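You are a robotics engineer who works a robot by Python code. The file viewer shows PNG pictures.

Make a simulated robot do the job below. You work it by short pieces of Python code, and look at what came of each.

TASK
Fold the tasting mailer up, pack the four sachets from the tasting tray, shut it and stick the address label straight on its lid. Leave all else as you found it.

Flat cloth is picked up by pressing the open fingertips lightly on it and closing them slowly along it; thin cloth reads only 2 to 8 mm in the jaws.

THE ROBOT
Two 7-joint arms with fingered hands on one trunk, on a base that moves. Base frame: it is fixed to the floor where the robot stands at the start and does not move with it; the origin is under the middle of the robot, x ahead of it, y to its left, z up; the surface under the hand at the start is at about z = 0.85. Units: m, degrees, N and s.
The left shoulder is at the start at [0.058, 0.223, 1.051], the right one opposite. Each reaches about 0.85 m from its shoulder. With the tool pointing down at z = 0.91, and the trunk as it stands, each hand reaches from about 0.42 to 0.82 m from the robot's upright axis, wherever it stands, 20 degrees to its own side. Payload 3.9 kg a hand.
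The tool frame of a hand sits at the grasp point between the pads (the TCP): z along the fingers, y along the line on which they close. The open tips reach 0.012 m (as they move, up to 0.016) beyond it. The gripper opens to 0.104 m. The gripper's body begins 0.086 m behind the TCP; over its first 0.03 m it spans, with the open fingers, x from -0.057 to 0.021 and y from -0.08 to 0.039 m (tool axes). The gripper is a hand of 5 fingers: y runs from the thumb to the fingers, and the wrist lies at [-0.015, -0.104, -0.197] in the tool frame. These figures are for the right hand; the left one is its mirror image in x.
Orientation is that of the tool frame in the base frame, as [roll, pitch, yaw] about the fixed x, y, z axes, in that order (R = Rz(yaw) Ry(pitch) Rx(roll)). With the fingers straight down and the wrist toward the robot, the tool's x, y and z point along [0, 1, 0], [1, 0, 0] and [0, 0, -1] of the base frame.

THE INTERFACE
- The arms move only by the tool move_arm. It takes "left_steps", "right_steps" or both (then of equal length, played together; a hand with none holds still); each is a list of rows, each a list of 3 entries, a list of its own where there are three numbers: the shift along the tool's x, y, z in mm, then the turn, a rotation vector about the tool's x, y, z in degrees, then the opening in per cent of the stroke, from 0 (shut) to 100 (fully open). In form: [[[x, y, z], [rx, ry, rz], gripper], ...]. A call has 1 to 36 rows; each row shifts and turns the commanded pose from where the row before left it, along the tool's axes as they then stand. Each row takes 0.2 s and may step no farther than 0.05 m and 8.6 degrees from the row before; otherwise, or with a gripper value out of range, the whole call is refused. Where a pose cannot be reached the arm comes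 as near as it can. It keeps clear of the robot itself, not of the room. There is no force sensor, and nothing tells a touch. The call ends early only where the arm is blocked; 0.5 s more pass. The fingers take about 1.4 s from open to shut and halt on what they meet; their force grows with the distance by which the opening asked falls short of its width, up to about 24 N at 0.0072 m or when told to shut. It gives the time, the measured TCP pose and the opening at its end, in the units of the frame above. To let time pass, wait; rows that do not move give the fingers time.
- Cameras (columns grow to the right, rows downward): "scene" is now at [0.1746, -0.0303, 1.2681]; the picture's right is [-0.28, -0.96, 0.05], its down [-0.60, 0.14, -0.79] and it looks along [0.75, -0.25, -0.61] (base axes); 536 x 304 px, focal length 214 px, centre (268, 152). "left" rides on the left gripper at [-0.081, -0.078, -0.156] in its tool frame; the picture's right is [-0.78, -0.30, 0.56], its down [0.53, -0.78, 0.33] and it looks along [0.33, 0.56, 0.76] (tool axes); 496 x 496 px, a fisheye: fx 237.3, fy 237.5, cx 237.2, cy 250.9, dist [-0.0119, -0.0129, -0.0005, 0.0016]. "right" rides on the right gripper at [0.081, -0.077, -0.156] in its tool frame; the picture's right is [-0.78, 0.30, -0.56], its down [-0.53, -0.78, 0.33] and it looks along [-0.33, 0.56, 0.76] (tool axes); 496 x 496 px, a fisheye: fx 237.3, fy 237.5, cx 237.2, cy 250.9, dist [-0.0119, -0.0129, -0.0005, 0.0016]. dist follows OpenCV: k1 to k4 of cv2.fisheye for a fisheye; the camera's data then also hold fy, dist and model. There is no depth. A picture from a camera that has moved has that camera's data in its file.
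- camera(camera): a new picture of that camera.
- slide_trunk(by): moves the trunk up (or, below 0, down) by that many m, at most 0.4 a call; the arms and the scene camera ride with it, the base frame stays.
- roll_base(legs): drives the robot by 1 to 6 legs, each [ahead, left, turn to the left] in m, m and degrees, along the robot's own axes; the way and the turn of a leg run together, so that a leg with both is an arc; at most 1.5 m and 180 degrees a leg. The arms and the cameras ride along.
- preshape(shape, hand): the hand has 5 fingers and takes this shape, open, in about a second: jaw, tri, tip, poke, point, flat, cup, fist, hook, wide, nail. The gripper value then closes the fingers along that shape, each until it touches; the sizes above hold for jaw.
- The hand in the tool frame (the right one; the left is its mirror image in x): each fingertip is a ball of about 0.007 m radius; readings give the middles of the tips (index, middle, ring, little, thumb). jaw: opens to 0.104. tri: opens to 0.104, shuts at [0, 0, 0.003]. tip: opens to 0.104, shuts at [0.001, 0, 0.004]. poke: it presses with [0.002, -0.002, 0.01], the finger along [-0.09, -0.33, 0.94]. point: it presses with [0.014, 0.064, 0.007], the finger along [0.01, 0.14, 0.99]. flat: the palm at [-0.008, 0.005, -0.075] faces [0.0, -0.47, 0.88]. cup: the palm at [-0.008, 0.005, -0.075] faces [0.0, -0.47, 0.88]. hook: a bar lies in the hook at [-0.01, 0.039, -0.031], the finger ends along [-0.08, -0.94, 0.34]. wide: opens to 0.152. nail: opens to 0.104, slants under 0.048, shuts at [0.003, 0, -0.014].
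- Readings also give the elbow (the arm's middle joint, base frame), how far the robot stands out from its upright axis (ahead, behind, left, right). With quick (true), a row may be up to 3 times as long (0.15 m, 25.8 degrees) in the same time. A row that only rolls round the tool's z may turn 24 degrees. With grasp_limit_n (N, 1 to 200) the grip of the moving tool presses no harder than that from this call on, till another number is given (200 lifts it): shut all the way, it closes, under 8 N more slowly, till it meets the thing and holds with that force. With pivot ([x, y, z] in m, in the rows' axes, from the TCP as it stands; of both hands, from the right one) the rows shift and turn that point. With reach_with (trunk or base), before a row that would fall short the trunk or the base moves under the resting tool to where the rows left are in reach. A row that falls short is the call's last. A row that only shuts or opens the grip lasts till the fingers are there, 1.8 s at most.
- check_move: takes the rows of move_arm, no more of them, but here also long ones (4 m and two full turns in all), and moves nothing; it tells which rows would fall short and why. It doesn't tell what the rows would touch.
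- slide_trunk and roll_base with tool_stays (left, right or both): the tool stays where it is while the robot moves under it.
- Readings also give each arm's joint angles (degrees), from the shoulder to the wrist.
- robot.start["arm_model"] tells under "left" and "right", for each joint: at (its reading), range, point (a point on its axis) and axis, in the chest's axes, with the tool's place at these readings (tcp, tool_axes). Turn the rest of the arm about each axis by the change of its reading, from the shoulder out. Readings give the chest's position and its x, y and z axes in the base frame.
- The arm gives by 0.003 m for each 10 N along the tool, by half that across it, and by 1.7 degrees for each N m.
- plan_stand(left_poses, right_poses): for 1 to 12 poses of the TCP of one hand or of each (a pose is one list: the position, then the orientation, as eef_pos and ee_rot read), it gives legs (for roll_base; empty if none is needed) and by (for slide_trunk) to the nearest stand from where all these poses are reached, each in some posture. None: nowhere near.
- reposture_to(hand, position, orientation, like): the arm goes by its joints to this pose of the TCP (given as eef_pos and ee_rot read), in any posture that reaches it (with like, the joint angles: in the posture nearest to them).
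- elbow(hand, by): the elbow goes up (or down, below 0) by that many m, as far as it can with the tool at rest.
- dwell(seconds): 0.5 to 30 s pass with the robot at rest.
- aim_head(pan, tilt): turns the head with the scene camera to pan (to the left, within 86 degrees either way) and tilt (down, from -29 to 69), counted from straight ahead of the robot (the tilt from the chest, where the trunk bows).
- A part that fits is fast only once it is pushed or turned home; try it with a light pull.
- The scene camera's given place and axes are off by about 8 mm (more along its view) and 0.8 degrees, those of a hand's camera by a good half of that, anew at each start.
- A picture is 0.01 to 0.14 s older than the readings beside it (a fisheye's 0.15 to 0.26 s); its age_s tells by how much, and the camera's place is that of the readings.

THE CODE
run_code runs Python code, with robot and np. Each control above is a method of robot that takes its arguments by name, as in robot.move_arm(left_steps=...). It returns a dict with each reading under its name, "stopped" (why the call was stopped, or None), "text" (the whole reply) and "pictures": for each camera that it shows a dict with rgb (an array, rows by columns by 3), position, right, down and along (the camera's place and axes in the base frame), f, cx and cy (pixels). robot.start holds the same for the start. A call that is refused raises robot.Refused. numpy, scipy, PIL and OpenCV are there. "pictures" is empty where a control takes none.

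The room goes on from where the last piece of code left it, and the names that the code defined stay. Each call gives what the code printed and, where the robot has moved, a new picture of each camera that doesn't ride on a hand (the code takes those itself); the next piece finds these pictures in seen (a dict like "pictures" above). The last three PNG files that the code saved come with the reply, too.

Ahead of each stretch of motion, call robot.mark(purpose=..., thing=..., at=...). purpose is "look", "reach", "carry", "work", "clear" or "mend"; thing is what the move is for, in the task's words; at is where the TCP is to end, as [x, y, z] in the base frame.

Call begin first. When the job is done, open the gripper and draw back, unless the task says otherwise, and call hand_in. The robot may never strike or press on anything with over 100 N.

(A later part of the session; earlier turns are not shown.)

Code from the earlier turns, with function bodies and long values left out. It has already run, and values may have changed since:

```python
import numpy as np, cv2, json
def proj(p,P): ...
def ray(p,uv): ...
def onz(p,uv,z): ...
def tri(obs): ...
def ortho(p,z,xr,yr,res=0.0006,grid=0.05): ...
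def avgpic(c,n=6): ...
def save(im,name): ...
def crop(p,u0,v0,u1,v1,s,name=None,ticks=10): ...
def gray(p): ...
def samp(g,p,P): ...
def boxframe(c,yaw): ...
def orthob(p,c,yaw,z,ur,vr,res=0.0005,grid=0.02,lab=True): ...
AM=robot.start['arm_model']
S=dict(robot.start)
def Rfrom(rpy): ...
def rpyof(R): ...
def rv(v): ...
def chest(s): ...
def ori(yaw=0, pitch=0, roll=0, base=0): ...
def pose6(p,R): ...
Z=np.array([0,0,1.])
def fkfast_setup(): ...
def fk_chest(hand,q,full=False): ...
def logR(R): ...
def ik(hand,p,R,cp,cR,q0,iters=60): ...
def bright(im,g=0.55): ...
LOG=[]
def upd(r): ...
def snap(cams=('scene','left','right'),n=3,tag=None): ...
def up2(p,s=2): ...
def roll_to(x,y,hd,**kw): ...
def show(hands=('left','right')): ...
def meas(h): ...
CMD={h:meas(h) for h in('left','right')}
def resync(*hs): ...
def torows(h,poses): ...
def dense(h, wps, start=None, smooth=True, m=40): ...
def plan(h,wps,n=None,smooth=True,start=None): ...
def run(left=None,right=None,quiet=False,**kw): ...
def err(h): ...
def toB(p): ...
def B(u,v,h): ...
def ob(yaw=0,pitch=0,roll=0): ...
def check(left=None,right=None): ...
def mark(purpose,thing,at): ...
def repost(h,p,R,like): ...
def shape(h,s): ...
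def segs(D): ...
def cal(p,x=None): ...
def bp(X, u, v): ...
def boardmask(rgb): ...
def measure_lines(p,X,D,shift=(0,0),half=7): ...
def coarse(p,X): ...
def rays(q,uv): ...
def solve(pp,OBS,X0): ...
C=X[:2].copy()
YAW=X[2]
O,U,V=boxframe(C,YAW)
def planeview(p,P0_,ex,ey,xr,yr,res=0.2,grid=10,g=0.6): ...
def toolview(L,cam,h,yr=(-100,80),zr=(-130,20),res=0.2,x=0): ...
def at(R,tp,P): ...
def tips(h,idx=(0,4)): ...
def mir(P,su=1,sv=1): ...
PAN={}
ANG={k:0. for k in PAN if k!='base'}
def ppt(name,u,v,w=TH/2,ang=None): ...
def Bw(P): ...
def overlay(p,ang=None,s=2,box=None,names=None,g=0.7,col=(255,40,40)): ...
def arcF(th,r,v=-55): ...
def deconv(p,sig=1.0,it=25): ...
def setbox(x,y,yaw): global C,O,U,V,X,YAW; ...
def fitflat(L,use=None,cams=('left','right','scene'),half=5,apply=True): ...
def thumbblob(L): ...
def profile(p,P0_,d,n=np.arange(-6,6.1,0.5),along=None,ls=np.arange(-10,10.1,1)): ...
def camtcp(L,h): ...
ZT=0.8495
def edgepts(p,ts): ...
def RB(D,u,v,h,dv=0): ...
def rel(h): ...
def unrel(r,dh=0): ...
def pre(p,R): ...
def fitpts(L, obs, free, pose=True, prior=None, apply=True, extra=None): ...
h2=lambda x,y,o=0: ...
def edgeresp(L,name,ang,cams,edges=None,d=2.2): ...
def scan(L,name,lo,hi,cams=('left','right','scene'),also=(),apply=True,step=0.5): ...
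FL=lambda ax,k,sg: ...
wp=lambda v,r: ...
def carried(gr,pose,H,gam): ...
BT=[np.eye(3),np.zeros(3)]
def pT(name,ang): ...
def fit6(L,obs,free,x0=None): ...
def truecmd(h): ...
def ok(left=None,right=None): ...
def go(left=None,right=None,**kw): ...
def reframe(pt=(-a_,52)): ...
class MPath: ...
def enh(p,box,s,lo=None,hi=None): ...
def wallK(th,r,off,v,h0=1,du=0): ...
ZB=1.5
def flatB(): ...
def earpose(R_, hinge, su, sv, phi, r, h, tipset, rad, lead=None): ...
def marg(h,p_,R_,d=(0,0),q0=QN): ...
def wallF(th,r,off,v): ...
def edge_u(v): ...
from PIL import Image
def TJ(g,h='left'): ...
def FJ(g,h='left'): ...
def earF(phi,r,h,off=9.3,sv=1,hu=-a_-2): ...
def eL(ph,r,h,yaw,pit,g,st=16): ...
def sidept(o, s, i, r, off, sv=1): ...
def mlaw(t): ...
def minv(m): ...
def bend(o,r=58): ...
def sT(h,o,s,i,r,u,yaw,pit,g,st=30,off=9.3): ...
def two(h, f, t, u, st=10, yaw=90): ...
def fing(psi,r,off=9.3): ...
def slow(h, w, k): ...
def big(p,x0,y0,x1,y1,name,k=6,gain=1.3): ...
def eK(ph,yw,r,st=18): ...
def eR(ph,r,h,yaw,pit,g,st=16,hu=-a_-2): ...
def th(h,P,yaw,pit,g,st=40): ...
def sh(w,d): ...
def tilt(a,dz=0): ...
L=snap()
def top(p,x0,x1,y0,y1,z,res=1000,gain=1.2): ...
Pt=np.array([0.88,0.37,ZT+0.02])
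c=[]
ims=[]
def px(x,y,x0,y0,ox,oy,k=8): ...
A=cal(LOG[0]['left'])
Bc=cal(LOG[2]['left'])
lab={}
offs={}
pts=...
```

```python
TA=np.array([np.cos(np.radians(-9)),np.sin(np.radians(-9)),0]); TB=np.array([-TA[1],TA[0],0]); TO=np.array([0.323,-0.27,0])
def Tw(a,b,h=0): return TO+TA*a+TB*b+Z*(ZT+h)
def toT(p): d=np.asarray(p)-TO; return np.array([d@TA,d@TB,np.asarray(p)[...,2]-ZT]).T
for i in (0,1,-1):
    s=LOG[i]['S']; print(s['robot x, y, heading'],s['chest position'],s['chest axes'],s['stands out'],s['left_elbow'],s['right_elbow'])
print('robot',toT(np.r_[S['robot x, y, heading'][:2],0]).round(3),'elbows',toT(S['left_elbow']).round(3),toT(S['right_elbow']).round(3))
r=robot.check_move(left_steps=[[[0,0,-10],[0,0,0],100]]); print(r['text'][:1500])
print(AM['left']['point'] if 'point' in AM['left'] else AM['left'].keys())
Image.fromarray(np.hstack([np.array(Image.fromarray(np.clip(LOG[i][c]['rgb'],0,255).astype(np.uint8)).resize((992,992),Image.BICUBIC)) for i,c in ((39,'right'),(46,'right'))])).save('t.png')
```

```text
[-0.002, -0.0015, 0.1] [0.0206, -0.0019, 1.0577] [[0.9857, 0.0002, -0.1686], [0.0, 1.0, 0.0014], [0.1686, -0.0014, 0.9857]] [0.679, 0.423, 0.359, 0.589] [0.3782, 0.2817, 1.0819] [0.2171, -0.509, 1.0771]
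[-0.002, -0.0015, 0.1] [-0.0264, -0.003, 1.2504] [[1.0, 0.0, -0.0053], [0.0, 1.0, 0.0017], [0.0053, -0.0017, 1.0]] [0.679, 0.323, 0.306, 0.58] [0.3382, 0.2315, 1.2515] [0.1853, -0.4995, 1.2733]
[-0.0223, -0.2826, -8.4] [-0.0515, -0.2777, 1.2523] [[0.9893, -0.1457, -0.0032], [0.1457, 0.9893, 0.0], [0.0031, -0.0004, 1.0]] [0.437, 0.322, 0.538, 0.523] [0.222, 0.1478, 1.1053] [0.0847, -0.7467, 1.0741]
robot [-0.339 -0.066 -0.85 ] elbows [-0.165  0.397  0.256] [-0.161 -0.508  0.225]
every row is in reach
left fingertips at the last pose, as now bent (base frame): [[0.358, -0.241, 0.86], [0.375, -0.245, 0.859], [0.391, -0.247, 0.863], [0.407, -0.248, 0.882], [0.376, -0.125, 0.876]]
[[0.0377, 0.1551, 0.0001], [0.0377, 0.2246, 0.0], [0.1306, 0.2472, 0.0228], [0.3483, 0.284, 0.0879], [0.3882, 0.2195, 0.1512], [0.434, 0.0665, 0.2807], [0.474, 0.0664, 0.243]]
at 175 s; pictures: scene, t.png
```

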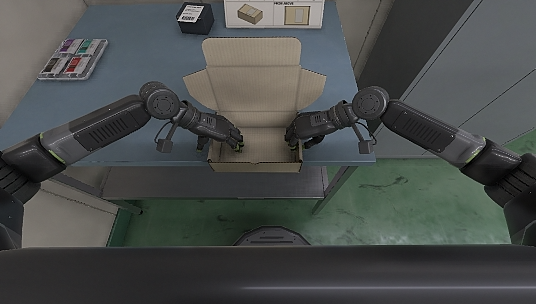

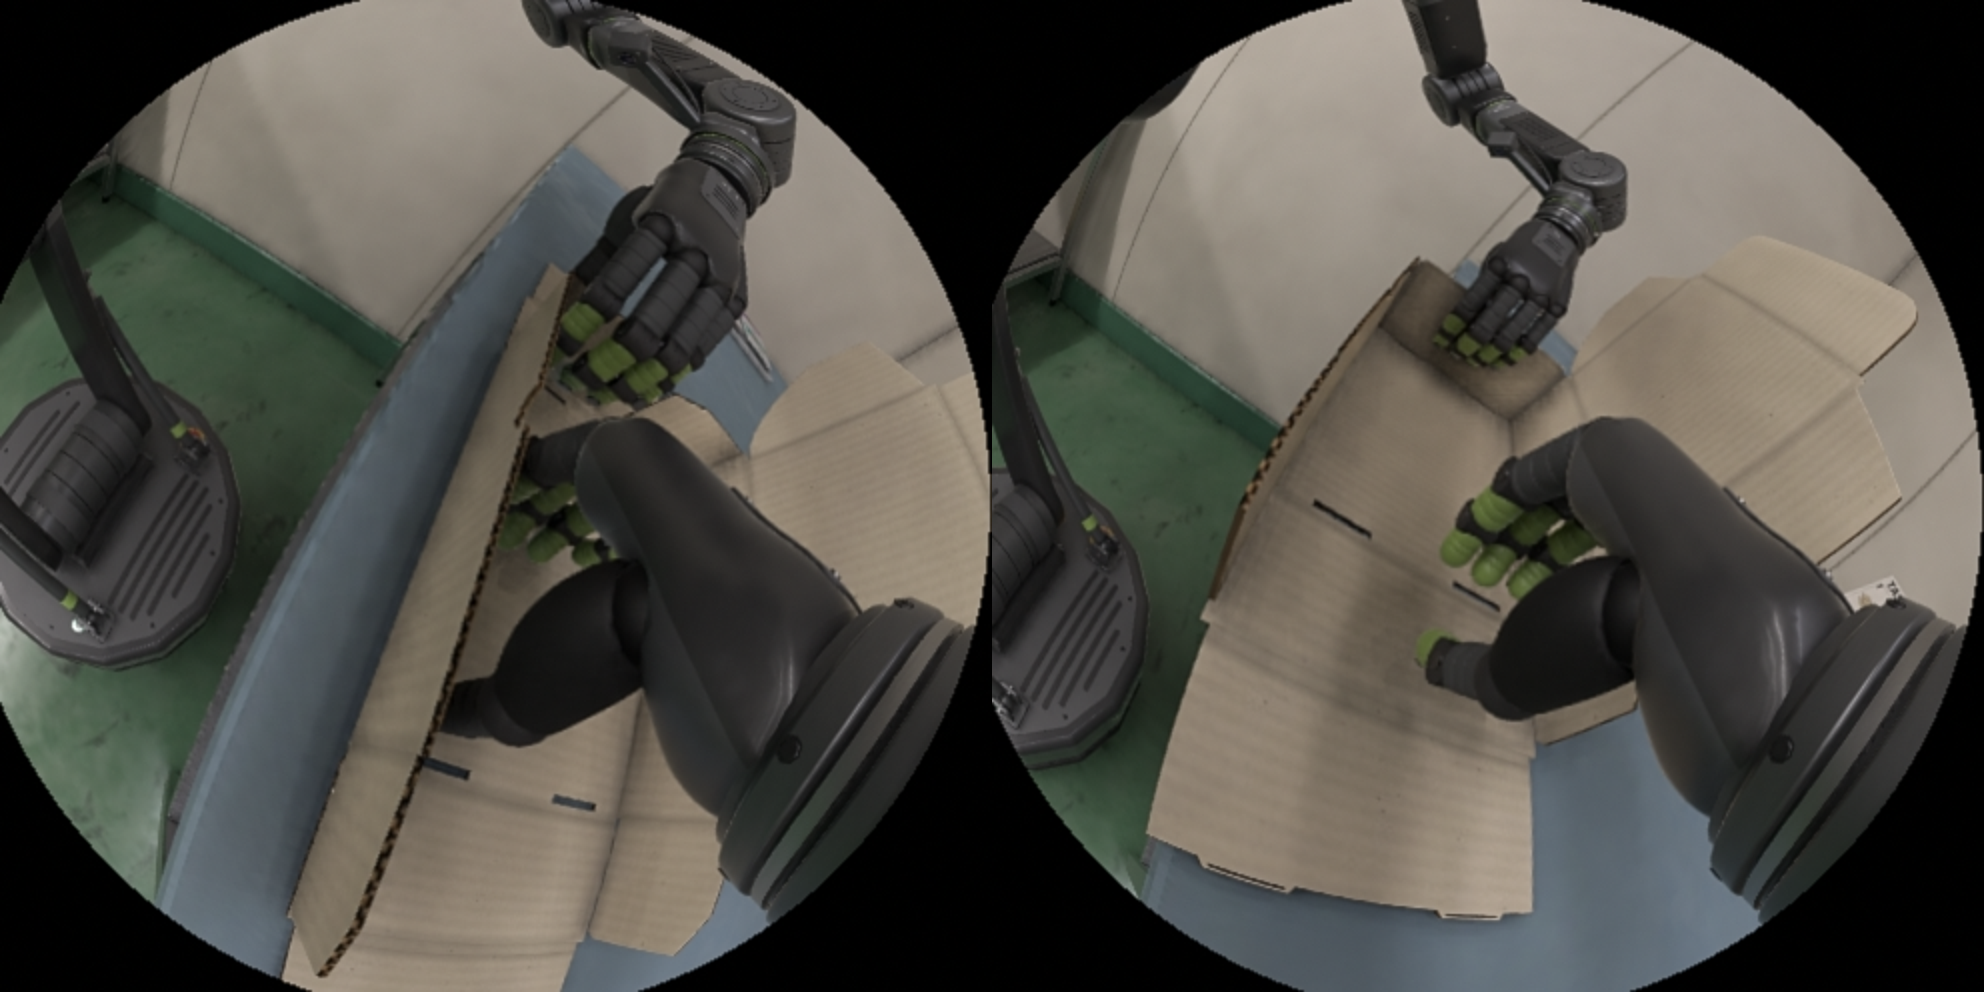

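```python
for i,off,pp in ((39,0,((130,205),(250,285),(370,368))),(46,992,((1070,303),(1160,370),(1262,448)))):
    print([toT(onz(cal(LOG[i]['right']),h2(x,y,off),0))[:2].round(3) for x,y in pp])
print('table corner',toT(onz(cal(LOG[39]['right']),h2(566,147,0),ZT)).round(3))
SACH={'red':(0.404,0.680),'green':(0.512,0.680),'dark':(0.405,0.766),'purple':(0.517,0.757)}
def chest_at(a,b,hd,z):
    f=(1.2504-z)/(1.2504-1.0577); Rz=rv([0,0,-9+hd]); fw=-0.027+f*0.05
    p=Tw(a,b); p[2]=z; return p+Rz@np.array([fw,0,0]),Rz@rv([0,9.7*f,0])
def ikm(h,p,R,cpR,q0):
    q,e,er,m=ik(h,p,R,cpR[0],cpR[1],q0); rg=np.array(AM[h]['range']); j=np.minimum(q-rg[:,0],rg[:,1]-q).argmin()+1
    pp,RR,pts,axs=fk_chest(h,q,True); el=toT(cpR[0]+cpR[1]@pts[3])
    return (f'{m:.0f}(j{j})' if e<0.002 else f'x{e*1000:.0f}')+f' el[{el[0]:.2f},{el[1]:.2f},{el[2]:.2f}]',q
def ot(yaw=0,pitch=0,roll=0): return ori(yaw,pitch,roll,-9)
qL=np.array(S['left_joint angles'])
for (a,b,z) in ((-0.16,0.27,1.25),(-0.16,0.27,1.17),(-0.16,0.27,1.10),(-0.14,0.30,1.17),(-0.14,0.36,1.17),(-0.14,0.36,1.25)):
    cR_=chest_at(a,b,0,z); print(a,b,z)
    print('   ',[ikm('left',Tw(*SACH[k],0.022),ot(0,0),cR_,[60,20,-20,60,20,40,0])[0] for k in ('red','purple')],[ikm('left',Tw(a+0.40,b+0.04+dv,0.02),ot(0,0),cR_,[30,40,-20,110,20,40,0])[0] for dv in (-0.045,0.045)])
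```

```text
[array([-1.054,  0.855]), array([-0.468,  0.843]), array([-0.01 ,  0.839])]
[array([-1.11 ,  0.882]), array([-0.612,  0.894]), array([-0.154,  0.878])]
table corner [-0.001  0.782  0.   ]
-0.16 0.27 1.25
    ['51(j6) el[-0.00,0.68,0.18]', 'x22 el[0.12,0.65,0.29]'] ['21(j2) el[-0.06,0.47,0.09]', '25(j2) el[-0.10,0.50,0.08]']
-0.16 0.27 1.17
    ['41(j6) el[0.01,0.72,0.12]', '31(j4) el[0.12,0.68,0.22]'] ['9(j6) el[-0.03,0.43,0.01]', '10(j6) el[-0.06,0.46,-0.00]']
-0.16 0.27 1.1
    ['35(j6) el[0.03,0.75,0.09]', '46(j4) el[0.12,0.71,0.15]'] ['x2 el[-0.01,0.36,-0.04]', 'x4 el[-0.02,0.37,-0.04]']
-0.14 0.3 1.17
    ['37(j6) el[0.02,0.74,0.11]', '49(j4) el[0.12,0.72,0.18]'] ['9(j6) el[-0.01,0.46,0.01]', '10(j6) el[-0.04,0.49,-0.00]']
-0.14 0.36 1.17
    ['30(j6) el[0.04,0.76,0.08]', '46(j6) el[0.12,0.75,0.15]'] ['9(j6) el[-0.01,0.52,0.01]', '10(j6) el[-0.04,0.55,-0.00]']
-0.14 0.36 1.25
    ['41(j6) el[0.01,0.71,0.13]', '41(j4) el[0.11,0.72,0.23]'] ['21(j2) el[-0.04,0.56,0.09]', '25(j2) el[-0.08,0.59,0.08]']
at 175 s; pictures: none, as the robot has not moved
```

```python
print({k:(np.round(PAN[k]['poly'],1).tolist() if isinstance(PAN[k],dict) and 'poly' in PAN[k] else PAN[k]) for k in ('Dl','T','lid','K','F')})
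qa=[60,40,-40,60,40,0,0]; qb=[50,45,-60,100,60,-30,0]
for (a,b,hd,z) in ((-0.13,0.32,0,1.25),(-0.13,0.30,-8,1.25),(-0.13,0.26,-8,1.22),(-0.13,0.34,-15,1.25)):
    cR_=chest_at(a,b,hd,z); print(a,b,hd,z)
    print('   ',[ikm('left',Tw(*SACH[k],0.022),ot(0,0),cR_,qa)[0] for k in ('red','purple')])
    for bb in (0.12,0.18,0.24): print('      box b',bb,[ikm('left',Tw(0.25-0.008,bb+dv,h_),ot(0,0),cR_,qb)[0] for dv,h_ in ((-0.04,0.02),(-0.04,0.12),(0.045,0.12))])
```

```text
{'Dl': ('lid', (0, 112), (1, 0, 0), [(156, 112), (159, 122), (169, 139), (189, 159), (222, 179), (282, 179), (304, 112)]), 'T': ('lid', (309.5, 0), (0, -1, 0), [(309.5, -108), (309.5, 108), (365, 107), (376, 102), (381, 90), (381, -90), (376, -102), (365, -107)]), 'lid': ('K', (154.3, 0), (0, -1, 0), [(154.3, -112), (154.3, 112), (309.5, 112), (309.5, -112)]), 'K': ('base', (79.3, 0), (0, -1, 0), [(79.3, -120.3), (79.3, 120.3), (154.3, 120.3), (154.3, -120.3)]), 'F': ('base', (-79.3, 0), (0, 1, 0), [(-79.3, -120.3), (-79.3, 120.3), (-154.3, 120.3), (np.float64(-154.3), np.float64(10.5)), (np.float64(-149.05), np.float64(9.093266739736606)), (np.float64(-145.2067332602634), np.float64(5.250000000000001)), (np.float64(-143.8), np.float64(6.429395695523604e-16)), (np.float64(-145.2067332602634), np.float64(-5.249999999999997)), (np.float64(-149.05), np.float64(-9.093266739736604)), (np.float64(-154.3), np.float64(-10.5)), (-154.3, -120.3)])}
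-0.13 0.32 0 1.25
    ['51(j6) el[0.00,0.75,0.18]', '38(j4) el[0.12,0.72,0.26]']
      box b 0.12 ['x3 el[0.11,0.40,0.21]', '0(j2) el[0.16,0.40,0.31]', '10(j6) el[0.17,0.48,0.27]']
      box b 0.18 ['10(j2) el[0.09,0.45,0.17]', '11(j2) el[0.17,0.45,0.28]', '8(j6) el[0.17,0.53,0.25]']
      box b 0.24 ['17(j6) el[0.06,0.49,0.13]', '8(j6) el[0.17,0.51,0.26]', '11(j6) el[0.18,0.60,0.28]']
-0.13 0.3 -8 1.25
    ['51(j4) el[0.00,0.76,0.20]', '48(j4) el[0.11,0.73,0.25]']
      box b 0.12 ['9(j2) el[0.12,0.39,0.18]', '11(j2) el[0.19,0.39,0.29]', '1(j6) el[0.17,0.46,0.21]']
      box b 0.18 ['15(j6) el[0.08,0.44,0.13]', '3(j6) el[0.18,0.44,0.23]', '4(j6) el[0.20,0.53,0.25]']
      box b 0.24 ['15(j6) el[0.04,0.48,0.10]', '1(j6) el[0.19,0.50,0.22]', '10(j6) el[0.22,0.59,0.30]']
-0.13 0.26 -8 1.22
    ['51(j4) el[0.00,0.75,0.21]', '46(j4) el[0.12,0.71,0.24]']
      box b 0.12 ['10(j6) el[0.10,0.38,0.12]', '11(j6) el[0.23,0.38,0.31]', '15(j6) el[0.25,0.46,0.35]']
      box b 0.18 ['10(j6) el[0.05,0.41,0.08]', '13(j6) el[0.24,0.44,0.33]', '18(j6) el[0.25,0.52,0.37]']
      box b 0.24 ['10(j6) el[0.03,0.45,0.06]', '17(j6) el[0.25,0.49,0.36]', '11(j4) el[0.23,0.59,0.35]']
-0.13 0.34 -15 1.25
    ['42(j4) el[0.01,0.78,0.18]', '62(j6) el[0.11,0.78,0.23]']
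      box b 0.12 ['9(j2) el[0.14,0.40,0.19]', '10(j6) el[0.20,0.39,0.29]', 'x9 el[0.13,0.44,0.16]']
      box b 0.18 ['13(j6) el[0.10,0.44,0.13]', '0(j6) el[0.17,0.43,0.20]', 'x9 el[0.08,0.46,0.12]']
      box b 0.24 ['14(j6) el[0.05,0.48,0.10]', 'x6 el[0.08,0.44,0.13]', '5(j6) el[0.25,0.58,0.29]']
at 175 s; pictures: none, as the robot has not moved
```

```python
qb=[48,50,-67,107,82,-64,-40]
for (a,b,hd,z) in ((-0.13,0.32,0,1.25),(-0.13,0.29,-6,1.25)):
    cR_=chest_at(a,b,hd,z); print(a,b,hd,z)
    print('   ',[ikm('left',Tw(*SACH[k],0.022),ot(0,0),cR_,qa)[0] for k in SACH])
    for bb in (0.12,0.17,0.22): print('      box b',bb,[ikm('left',Tw(0.26-0.008,bb+dv,h_),ot(-90,0),cR_,qb)[0] for dv,h_ in ((-0.044,0.02),(-0.044,0.12),(0.044,0.02),(0.044,0.12))])
    # path of the elbow from tray to box
    q=ikm('left',Tw(0.404,0.68,0.022),ot(0,0),cR_,qa)[1]
    for P,yw,pt in (((0.38,0.66,0.10),-5,8),((0.31,0.56,0.14),-30,15),((0.25,0.42,0.14),-60,12),((0.25,0.25,0.13),-88,3),((0.25,0.2,0.02),-90,0)):
        t,q=ikm('left',Tw(*P),ot(yw,pt),cR_,q); print('          ',P,t,q.round(0))
```

```text
-0.13 0.32 0 1.25
    ['51(j6) el[0.00,0.75,0.18]', '53(j4) el[0.10,0.70,0.22]', '61(j6) el[-0.00,0.80,0.22]', '38(j4) el[0.12,0.72,0.26]']
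      box b 0.12 ['12(j2) el[0.15,0.46,0.24]', '14(j2) el[0.18,0.47,0.30]', '27(j2) el[0.15,0.55,0.21]', '28(j2) el[0.18,0.56,0.27]']
      box b 0.17 ['21(j2) el[0.15,0.51,0.22]', '22(j2) el[0.18,0.52,0.28]', '35(j2) el[0.14,0.59,0.21]', '36(j2) el[0.17,0.60,0.26]']
      box b 0.22 ['29(j2) el[0.15,0.56,0.21]', '30(j2) el[0.18,0.57,0.27]', '43(j2) el[0.13,0.64,0.21]', '43(j4) el[0.16,0.65,0.26]']
           (0.38, 0.66, 0.1) 39(j4) el[-0.02,0.79,0.20] [ 21.  49. -17. 105.  40. -64.  20.]
           (0.31, 0.56, 0.14) 21(j4) el[-0.06,0.81,0.22] [ 14.  56. -16. 123.  54. -56.   9.]
           (0.25, 0.42, 0.14) 18(j4) el[0.01,0.78,0.21] [ 31.  47. -37. 126.  65. -63.  -5.]
           (0.25, 0.25, 0.13) 42(j2) el[0.15,0.63,0.23] [ 56.  19. -63. 102.  72. -70. -17.]
           (0.25, 0.2, 0.02) 33(j2) el[0.14,0.58,0.20] [ 52.  10. -73.  86.  66. -61. -24.]
-0.13 0.29 -6 1.25
    ['53(j4) el[0.00,0.75,0.20]', '58(j4) el[0.10,0.70,0.22]', '65(j4) el[-0.00,0.79,0.25]', '42(j4) el[0.12,0.72,0.26]']
      box b 0.12 ['24(j2) el[0.17,0.47,0.22]', '25(j2) el[0.20,0.47,0.27]', '39(j2) el[0.17,0.55,0.21]', '40(j2) el[0.20,0.56,0.26]']
      box b 0.17 ['32(j2) el[0.17,0.52,0.21]', '34(j2) el[0.20,0.52,0.26]', '47(j2) el[0.16,0.60,0.21]', '40(j4) el[0.19,0.60,0.26]']
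      box b 0.22 ['40(j2) el[0.16,0.57,0.21]', '42(j2) el[0.20,0.57,0.26]', '43(j4) el[0.14,0.64,0.22]', '35(j4) el[0.17,0.65,0.26]']
           (0.38, 0.66, 0.1) 37(j4) el[-0.03,0.79,0.23] [  5.  59.  -4. 107.  46. -58.  21.]
           (0.31, 0.56, 0.14) 19(j4) el[-0.07,0.81,0.27] [-10.  66.   5. 125.  60. -47.   8.]
           (0.25, 0.42, 0.14) 14(j4) el[0.01,0.78,0.24] [ 19.  59. -26. 130.  70. -56.  -6.]
           (0.25, 0.25, 0.13) 34(j4) el[0.16,0.63,0.23] [ 52.  29. -57. 110.  72. -72. -16.]
           (0.25, 0.2, 0.02) 43(j2) el[0.15,0.58,0.19] [ 47.  20. -67.  95.  64. -62. -22.]
at 175 s; pictures: none, as the robot has not moved
```

```python
def best(h,p,R,cR_,seeds=([60,40,-40,60,40,-30,0],[48,50,-67,107,82,-64,-40],[10,45,-25,100,130,-50,-100],[20,30,-20,90,0,-40,60],[30,30,-30,90,-60,-30,60])):
    o=[]
    for s in seeds:
        t,q=ikm(h,p,R,cR_,s); o.append((-1 if t[0]=='x' else float(t.split('(')[0]),t,q))
    o.sort(key=lambda x:-x[0]); return o[0][1]+' '+str(o[0][2].round(0).astype(int).tolist())
keep=(C[0],C[1],YAW)
for z in (1.25,1.21):
    cR_=chest_at(-0.13,0.25,-6,z); c=Tw(0.33,0.19); setbox(c[0],c[1],-15.7); print('z',z)
    for k in SACH: print('  ',k,best('left',Tw(*SACH[k],0.022),ot(0,0),cR_))
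    for v in (-44,44): print('   place',best('left',B(-8,v,20),ob(-90,0),cR_),best('left',B(-8,v,125),ob(-90,0),cR_))
    for t,pt in ((0,15),(50,50),(105,90)):
        P=B(86-60*np.sin(np.radians(t)),0,233+60*np.cos(np.radians(t))); print('   tuck',t,best('right',P,ob(0,pt),cR_))
    for h,s in (('left',1),('right',-1)):
        for ph,rho in ((0,0),(30,45),(95,70)):
            P=B(86-55*np.sin(np.radians(ph)),s*(112+55*np.cos(np.radians(ph))),195); print('   flap',h,ph,best(h,P,ob(s*rho,0,-s*80),cR_))
    print('   label',best('left',Tw(0.605,0.30,0.072),ot(-50,50),cR_),best('left',B(-45,25,100),ob(-45,65),cR_))
setbox(*keep)
```

```text
z 1.25
   red 58(j4) el[0.01,0.76,0.27] [23, 66, -33, 86, 55, -46, 22]
   green 52(j4) el[0.11,0.68,0.25] [46, 47, -39, 54, 57, -49, 1]
   dark 70(j4) el[0.01,0.76,0.29] [26, 69, -35, 72, 73, -40, 1]
   purple 29(j4) el[0.13,0.67,0.27] [55, 45, -39, 31, 70, -46, -22]
   place 39(j2) el[0.20,0.51,0.26] [63, 16, -82, 74, 88, -54, -41] 42(j2) el[0.22,0.52,0.32] [75, 19, -82, 83, 95, -59, -33]
   place 52(j2) el[0.19,0.58,0.29] [68, 29, -90, 81, 100, -49, -49] 55(j4) el[0.20,0.60,0.33] [76, 32, -84, 89, 101, -59, -40]
   tuck 0 25(j6) el[0.16,-0.10,0.39] [88, 20, -78, 100, 39, -90, 75]
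   tuck 50 24(j4) el[0.03,-0.01,0.13] [31, 5, -48, 120, -37, -77, 45]
   tuck 105 36(j2) el[-0.03,-0.04,0.10] [20, 13, -59, 96, -105, -62, 105]
   flap left 0 56(j2) el[0.07,0.63,0.16] [27, 33, -17, 84, 104, -46, 20]
   flap left 30 25(j4) el[-0.05,0.51,0.08] [3, 9, -8, 119, 4, -39, 90]
   flap left 95 24(j2) el[-0.05,0.46,0.08] [5, 1, -33, 118, 123, 63, -47]
   flap right 0 58(j2) el[-0.03,-0.17,0.16] [25, 35, -14, 85, 106, -48, 19]
   flap right 30 24(j4) el[-0.12,-0.03,0.08] [1, 10, -4, 120, 7, -38, 88]
   flap right 95 24(j4) el[-0.09,-0.03,0.08] [8, 11, -37, 120, 127, 70, -41]
   label x4 el[0.20,0.47,0.26] [60, 6, 2, 7, 106, -52, -116] 38(j4) el[-0.05,0.62,0.11] [4, 31, -40, 106, 11, 14, 15]
z 1.21
   red 52(j4) el[0.01,0.77,0.26] [25, 71, -31, 92, 58, -49, 24]
   green 61(j4) el[0.10,0.70,0.22] [48, 52, -38, 63, 57, -54, 6]
   dark 66(j4) el[0.00,0.78,0.28] [26, 74, -33, 78, 75, -43, 4]
   purple 42(j4) el[0.12,0.70,0.24] [55, 52, -39, 44, 69, -51, -14]
   place 41(j2) el[0.21,0.52,0.23] [67, 18, -78, 81, 86, -58, -35] 43(j2) el[0.23,0.53,0.30] [80, 20, -79, 87, 95, -63, -28]
   place 54(j2) el[0.19,0.59,0.23] [65, 31, -77, 88, 91, -59, -43] 51(j4) el[0.21,0.60,0.31] [81, 33, -81, 93, 101, -62, -36]
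   tuck 0 26(j6) el[0.17,-0.10,0.41] [100, 20, -82, 100, 48, -89, 78]
   tuck 50 20(j4) el[0.07,0.00,0.10] [37, 3, -47, 124, -34, -83, 40]
   tuck 105 35(j2) el[-0.03,-0.04,0.06] [20, 12, -55, 105, -102, -57, 97]
   flap left 0 53(j4) el[0.08,0.64,0.13] [30, 36, -16, 91, 100, -47, 29]
   flap left 30 19(j4) el[-0.03,0.52,0.04] [8, 10, -8, 125, 3, -47, 92]
   flap left 95 20(j4) el[-0.03,0.45,0.04] [8, -1, -33, 124, -54, -68, 125]
   flap right 0 53(j4) el[-0.02,-0.18,0.13] [28, 38, -13, 91, 102, -48, 28]
   flap right 30 18(j4) el[-0.10,-0.04,0.04] [6, 11, -4, 126, 7, -47, 91]
   flap right 95 18(j4) el[-0.09,0.03,0.03] [6, 0, -29, 126, -52, -66, 123]
   label 34(j4) el[0.20,0.55,0.23] [66, 23, -81, 36, 13, 34, 58] 29(j4) el[-0.04,0.63,0.08] [4, 32, -37, 115, 11, 6, 16]
at 175 s; pictures: none, as the robot has not moved
```

```python
setbox(0.3645,-0.2985,-9.1); ANG.update(Or=90,Sr=90,Ir=90,Ol=88,Sl=90,Il=90)
icp(L,('F','K'),names=['base','F','K','lid','T','Dl','Dr','Ol','Or']); flatB(); print(C,YAW); tips('left'); tips('right')
RLc=ob(-90,10)
pl=slow('left',[(B(-13,116,27),ob(-90,-3),90),(B(-16,122,36),RLc,45),(B(-16,122.5,36),RLc,12),(B(-16,122.5,36),RLc,0),(B(-16,122.5,36),RLc,0)],[2,3,3,2,1])
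mark('reach','tasting mailer',pl[-1][0])
go(left=pl,grasp_limit_n=14); tips('left')
pl=slow('left',[(CMD['left'][0]+Z*0.022,CMD['left'][1],0)],[3]); pr_=slow('right',[(CMD['right'][0]+Z*0.020,CMD['right'][1],0)],[3])
mark('carry','tasting mailer',Tw(0.315,0.31,0.036))
go(pl,pr_)
L=snap(); BT[1]=np.array([0,0,ZB+22]); ov(L); flatB()
```

```text
moved [ 0.3 -3.5  0.2] {'F': (86.9, 107), 'K': (87.4, 0)} inliers 399 / 455
[ 0.36428619 -0.30196106] -8.918946220771472
    left idx tool [-6.1 58.1  3.5] box [-15.7  53.6  10.8]
    left thumb tool [  0.1 -59.9   2. ] box [-15.4 171.3  22.2]
    right idx tool [ 4.6 10.7  3.1] box [ -21.6 -111.2   34.5]
    right thumb tool [ 0.4 -6.7 -0.2] box [ -17.3 -128.9   34.4]
left: t=179.1 box [-17.3 123.3  35. ] err(uvz) [-1.3  0.8 -1. ] rot [ 0.3 -0.2 -0.3] w 0.0124 q [40, 55, -59, 103, 102, -57, -64]
    left idx tool [-5.3 12.   3.3] box [-22.7 110.9  33.8]
    left thumb tool [-0.7 -9.2  1. ] box [-18.  132.2  32.5]
left: t=180.2 box [-17.9 122.5  58.5] err(uvz) [-1.9 -0.   0.5] rot [ 0.3 -0.4 -0.3] w 0.0112 q [42, 56, -58, 105, 103, -58, -61]
right: t=180.2 box [ -16.5 -121.6   55.7] err(uvz) [ 2.2  0.1 -2.2] rot [0. 0. 0.] w 0.0107 q [42, 47, -59, 107, 92, -56, -49]
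at 180 s; pictures: scene, a.png
```

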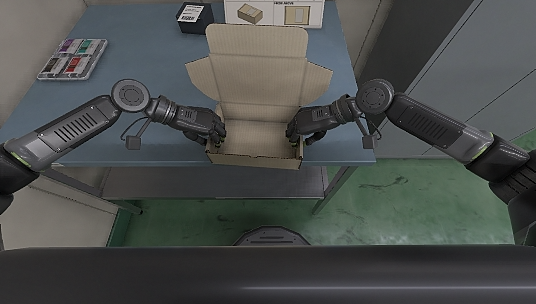

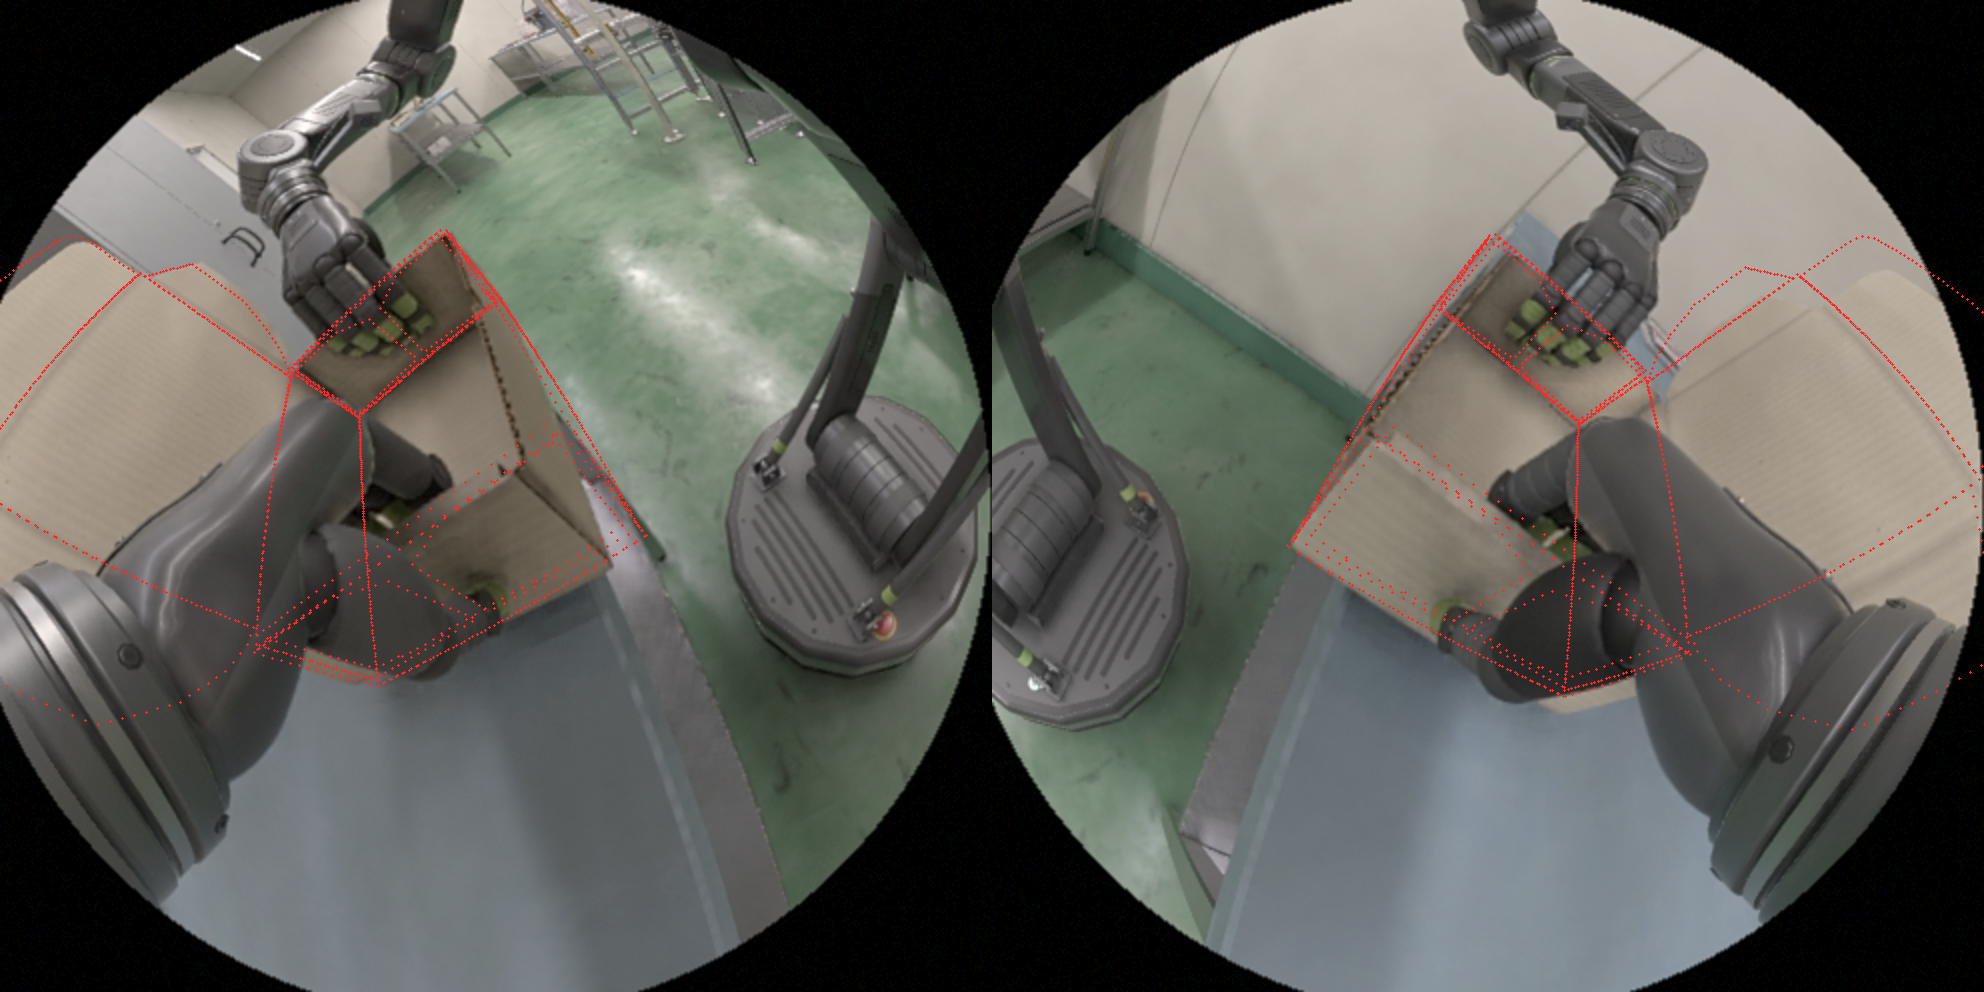

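```python
c0=(C[0],C[1],YAW)
piv=B(-17,-121,0); Rz=rv([0,0,-3.5]); cn=piv+Rz@(np.r_[C,piv[2]]-piv); setbox(cn[0],cn[1],YAW-3.5)
BT[0]=np.eye(3); BT[1]=np.array([0,0,ZB+20.])
icp(L,(),six=True,names=['base','F','K','lid','T','Dl','Dr','Ol','Or'],Rs=(16,12,8,5,3,3)); print(C,YAW,np.degrees(logR(BT[0])).round(1),BT[1].round(1)); ov(L)
print([ (BT[0]@np.array([u,v,0])+BT[1]).round(0) for u in (-79,79) for v in (-123,123)]); print(S['stands out'],toT(S['left_elbow']))
```

```text
moved [ 0.7  0.2  0.6  0.4  0.2 -0.6] {} inliers 476 / 536
[ 0.37135652 -0.30434962] -12.418946220771472 [ 0.4  0.2 -0.6] [ 0.7  0.2 22.1]
[array([ -80., -122.,   21.]), array([-77., 124.,  23.]), array([  78., -124.,   21.]), array([ 81., 122.,  23.])]
[0.437, 0.322, 0.564, 0.527] [-0.19377159  0.42117278  0.263     ]
at 180 s; pictures: a.png
```

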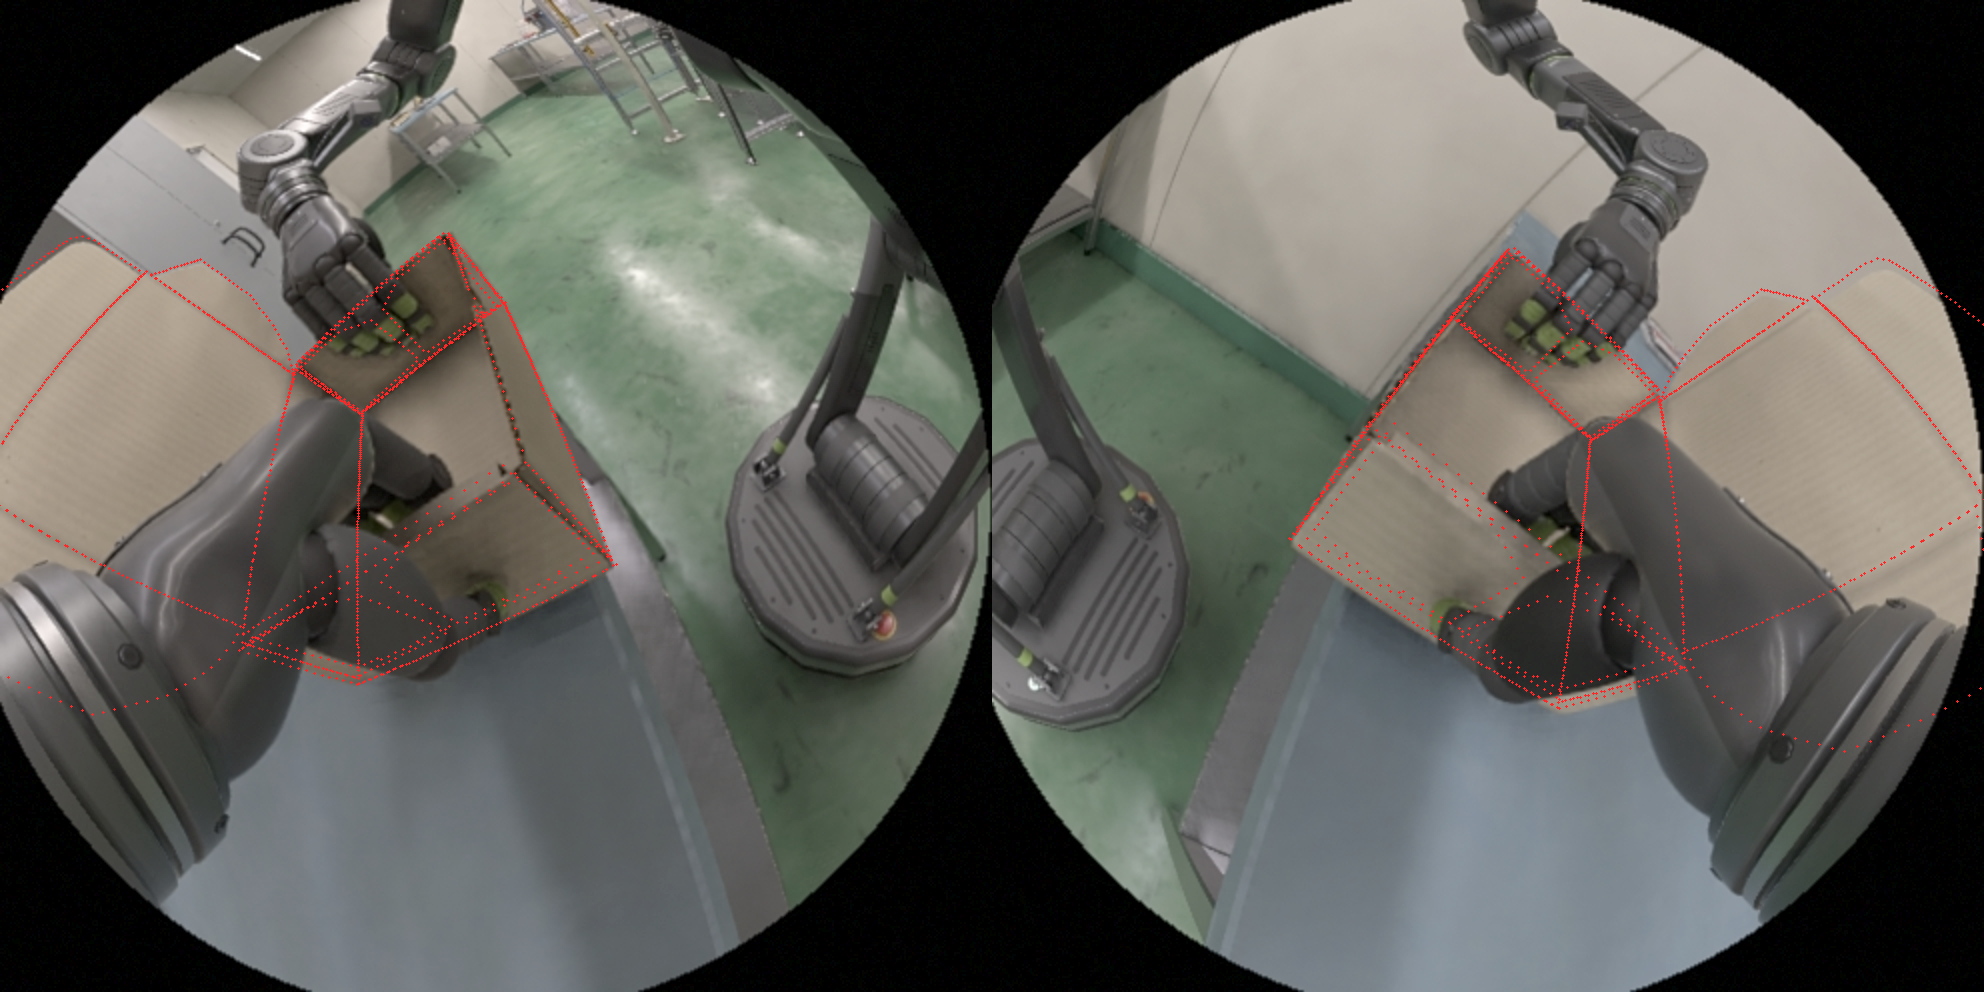

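```python
setbox(C[0],C[1],YAW-0.6); flatB()
x0,y0,h0=S['robot x, y, heading']; Rb=rv([0,0,h0]); cc=np.r_[C,0]
ct=np.array([x0,y0,0])+Rb@np.array([0.464,-0.012,0]); dyaw=h0-YAW; print(dyaw,Rb.T@(ct-cc))
def mv(h,f):
    Rz=rv([0,0,dyaw*f]); p,R=CMD[h]; return (cc+(ct-cc)*f+Rz@(p-cc),Rz@R,0)
fs=[0.12,0.35,0.62,0.87,1.0]
mark('carry','tasting mailer',Tw(0.32,0.31,0.036))
go([mv('left',f) for f in fs],[mv('right',f) for f in fs]); print(S['stands out'])
off={h:(CMD[h][0]-meas(h)[0]) for h in ('left','right')}
t=Tw(-0.13,0.25)
r=roll_to(t[0],t[1],-15.0); resync(); show(); print(r['text'][:300])
x0,y0,h0=S['robot x, y, heading']; c=np.array([x0,y0,0])+rv([0,0,h0])@np.array([0.464,-0.012,0]); setbox(c[0],c[1],h0)
print(toT(np.r_[x0,y0,0]).round(3),toT(S['left_elbow']).round(3),S['stands out'])
```

```text
4.6189462207714715 [ 0.07138924 -0.04799024  0.        ]
left: t=181.7 box [31.7 77.4 58.6] err(uvz) [-1.4  0.7  0.6] rot [ 0.1  0.1 -0.3] w 0.0107 q [48, 45, -61, 95, 98, -58, -54]
right: t=181.7 box [  68.5 -165.4   54.6] err(uvz) [ 0.9 -0.3 -3.3] rot [-0.1 -0.   0.2] w 0.0103 q [48, 41, -56, 84, 103, -69, -69]
[0.524, 0.321, 0.519, 0.505]
t 184.8 stopped: None base [0.2332, -0.0058, -15.0] chest [0.2082, 0.0032, 1.2531]
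  left [0.6775, -0.0071, 0.9077] [170.1, 0.0, -11.0] w 0.0099 jaw q [48.3, 44.6, -60.9, 94.9, 97.9, -57.5, -54.4]
  right [0.6332, -0.2465, 0.9045] [169.2, 0.0, 169.3] w 0.0103 jaw q [48.1, 41.0, -55.6, 84.2, 103.2, -68.7, -69.0]
time_s: 184.8
left_eef_pos: [0.6775, -0.0071, 0.9077]
left_ee_rot: [170.1, 0.0, -11.0]
left_gripper_width: 0.0099
left_shape: jaw
left_fingertips: [[-0.0068, 0.0101, 0.0045], [0.0109, 0.0122, 0.004], [0.028, 0.0133, -0.0002], [0.0418, 0.0173, -0.0122], [-0.0007, -0.0092, 0.001]]
left_joint angles: [
[-0.13   0.247 -0.85 ] [0.114 0.667 0.245] [0.523, 0.321, 0.519, 0.505]
at 185 s; pictures: scene
```

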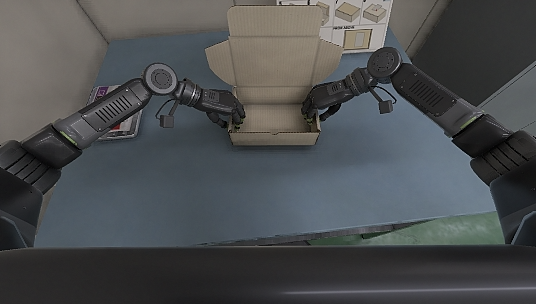

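```python
pL,RLq=CMD['left']; pR,RRq=CMD['right']; print(toB(pL).round(1),toB(pR).round(1))
pl=slow('left',[(pL-Z*0.016,RLq,0),(pL-Z*0.0215,RLq,0)],[2,2]); pr_=slow('right',[(pR-Z*0.015,RRq,0),(pR-Z*0.0205,RRq,0)],[2,2])
mark('carry','tasting mailer',pl[-1][0]); go(pl,pr_)
pL,RLq=CMD['left']; pR,RRq=CMD['right']
pl=slow('left',[(pL,RLq,28)],[3]); pr_=slow('right',[(pR,RRq,28)],[3])
pl+=plan('left',[(pL+Z*0.07+V*0.003,RLq,40,30),(B(-40,190,150),ob(-62,14),70),(Tw(0.30,0.53,0.17),ot(-35,14),100)],start=pl[-1])
pr_+=plan('right',[(pR+Z*0.07-V*0.003,RRq,40,30),(B(-45,-215,140),ob(75,18),45)],start=pr_[-1])
mark('clear','tasting mailer',pl[-1][0]); go(pl,pr_); print(toT(S['left_elbow']).round(3))
upd(robot.aim_head(pan=20,tilt=54))
L=snap(); ANG.update(Or=88,Sr=90,Ir=90,Ol=88,Sl=90,Il=90)
icp(L,('F','K','lid','Ol','Or')); flatB(); print(C,YAW,{k:round(v,1) for k,v in ANG.items() if v}); ov(L)
Image.fromarray(np.clip(L['scene']['rgb']*1.15,0,255).astype(np.uint8)).resize((1608,912),Image.LANCZOS).save('s.png')
```

```text
[-34.5 125.7  58.2] [ -15.3 -117.    55. ]
left: t=186.0 box [-35.  126.1  36.9] err(uvz) [-0.5  0.4  0.2] rot [ 0.1  0.1 -0.2] w 0.0099 q [46, 43, -61, 92, 98, -56, -57]
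right: t=186.0 box [ -14.4 -117.7   35.7] err(uvz) [ 0.9 -0.7  1.2] rot [-0.   0.1  0.2] w 0.0103 q [47, 40, -56, 82, 103, -68, -72]
left: t=190.9 box [-65.2 340.  168.4] err(uvz) [ 0.7  1.5 -1.6] rot [-0.1 -0.   0. ] w 0.0949 q [37, 93, -52, 124, 77, -25, 8]
right: t=190.9 box [ -46.1 -217.   140.8] err(uvz) [-1.1 -2.   0.8] rot [-0.1 -0.2  0.3] w 0.0466 q [37, 65, -42, 102, 116, -58, -60]
[-0.049  0.796  0.412]
moved [2.  3.8 0.4] {'F': (86.9, 131), 'K': (87.3, 0), 'lid': (-1.3, 0), 'Ol': (88.0, 52), 'Or': (92.6, 54)} inliers 623 / 705
[ 0.68119615 -0.13437378] -14.581128867446767 {'F': 86.9, 'K': 87.3, 'lid': -1.3, 'Fel': 90, 'Kel': 90, 'Dl': -0.6, 'Ol': 88.0, 'Sl': 90, 'Il': 90, 'Fer': 90, 'Ker': 90, 'Or': 92.6, 'Sr': 90, 'Ir': 90}
at 193 s; pictures: scene, a.png, s.png
```

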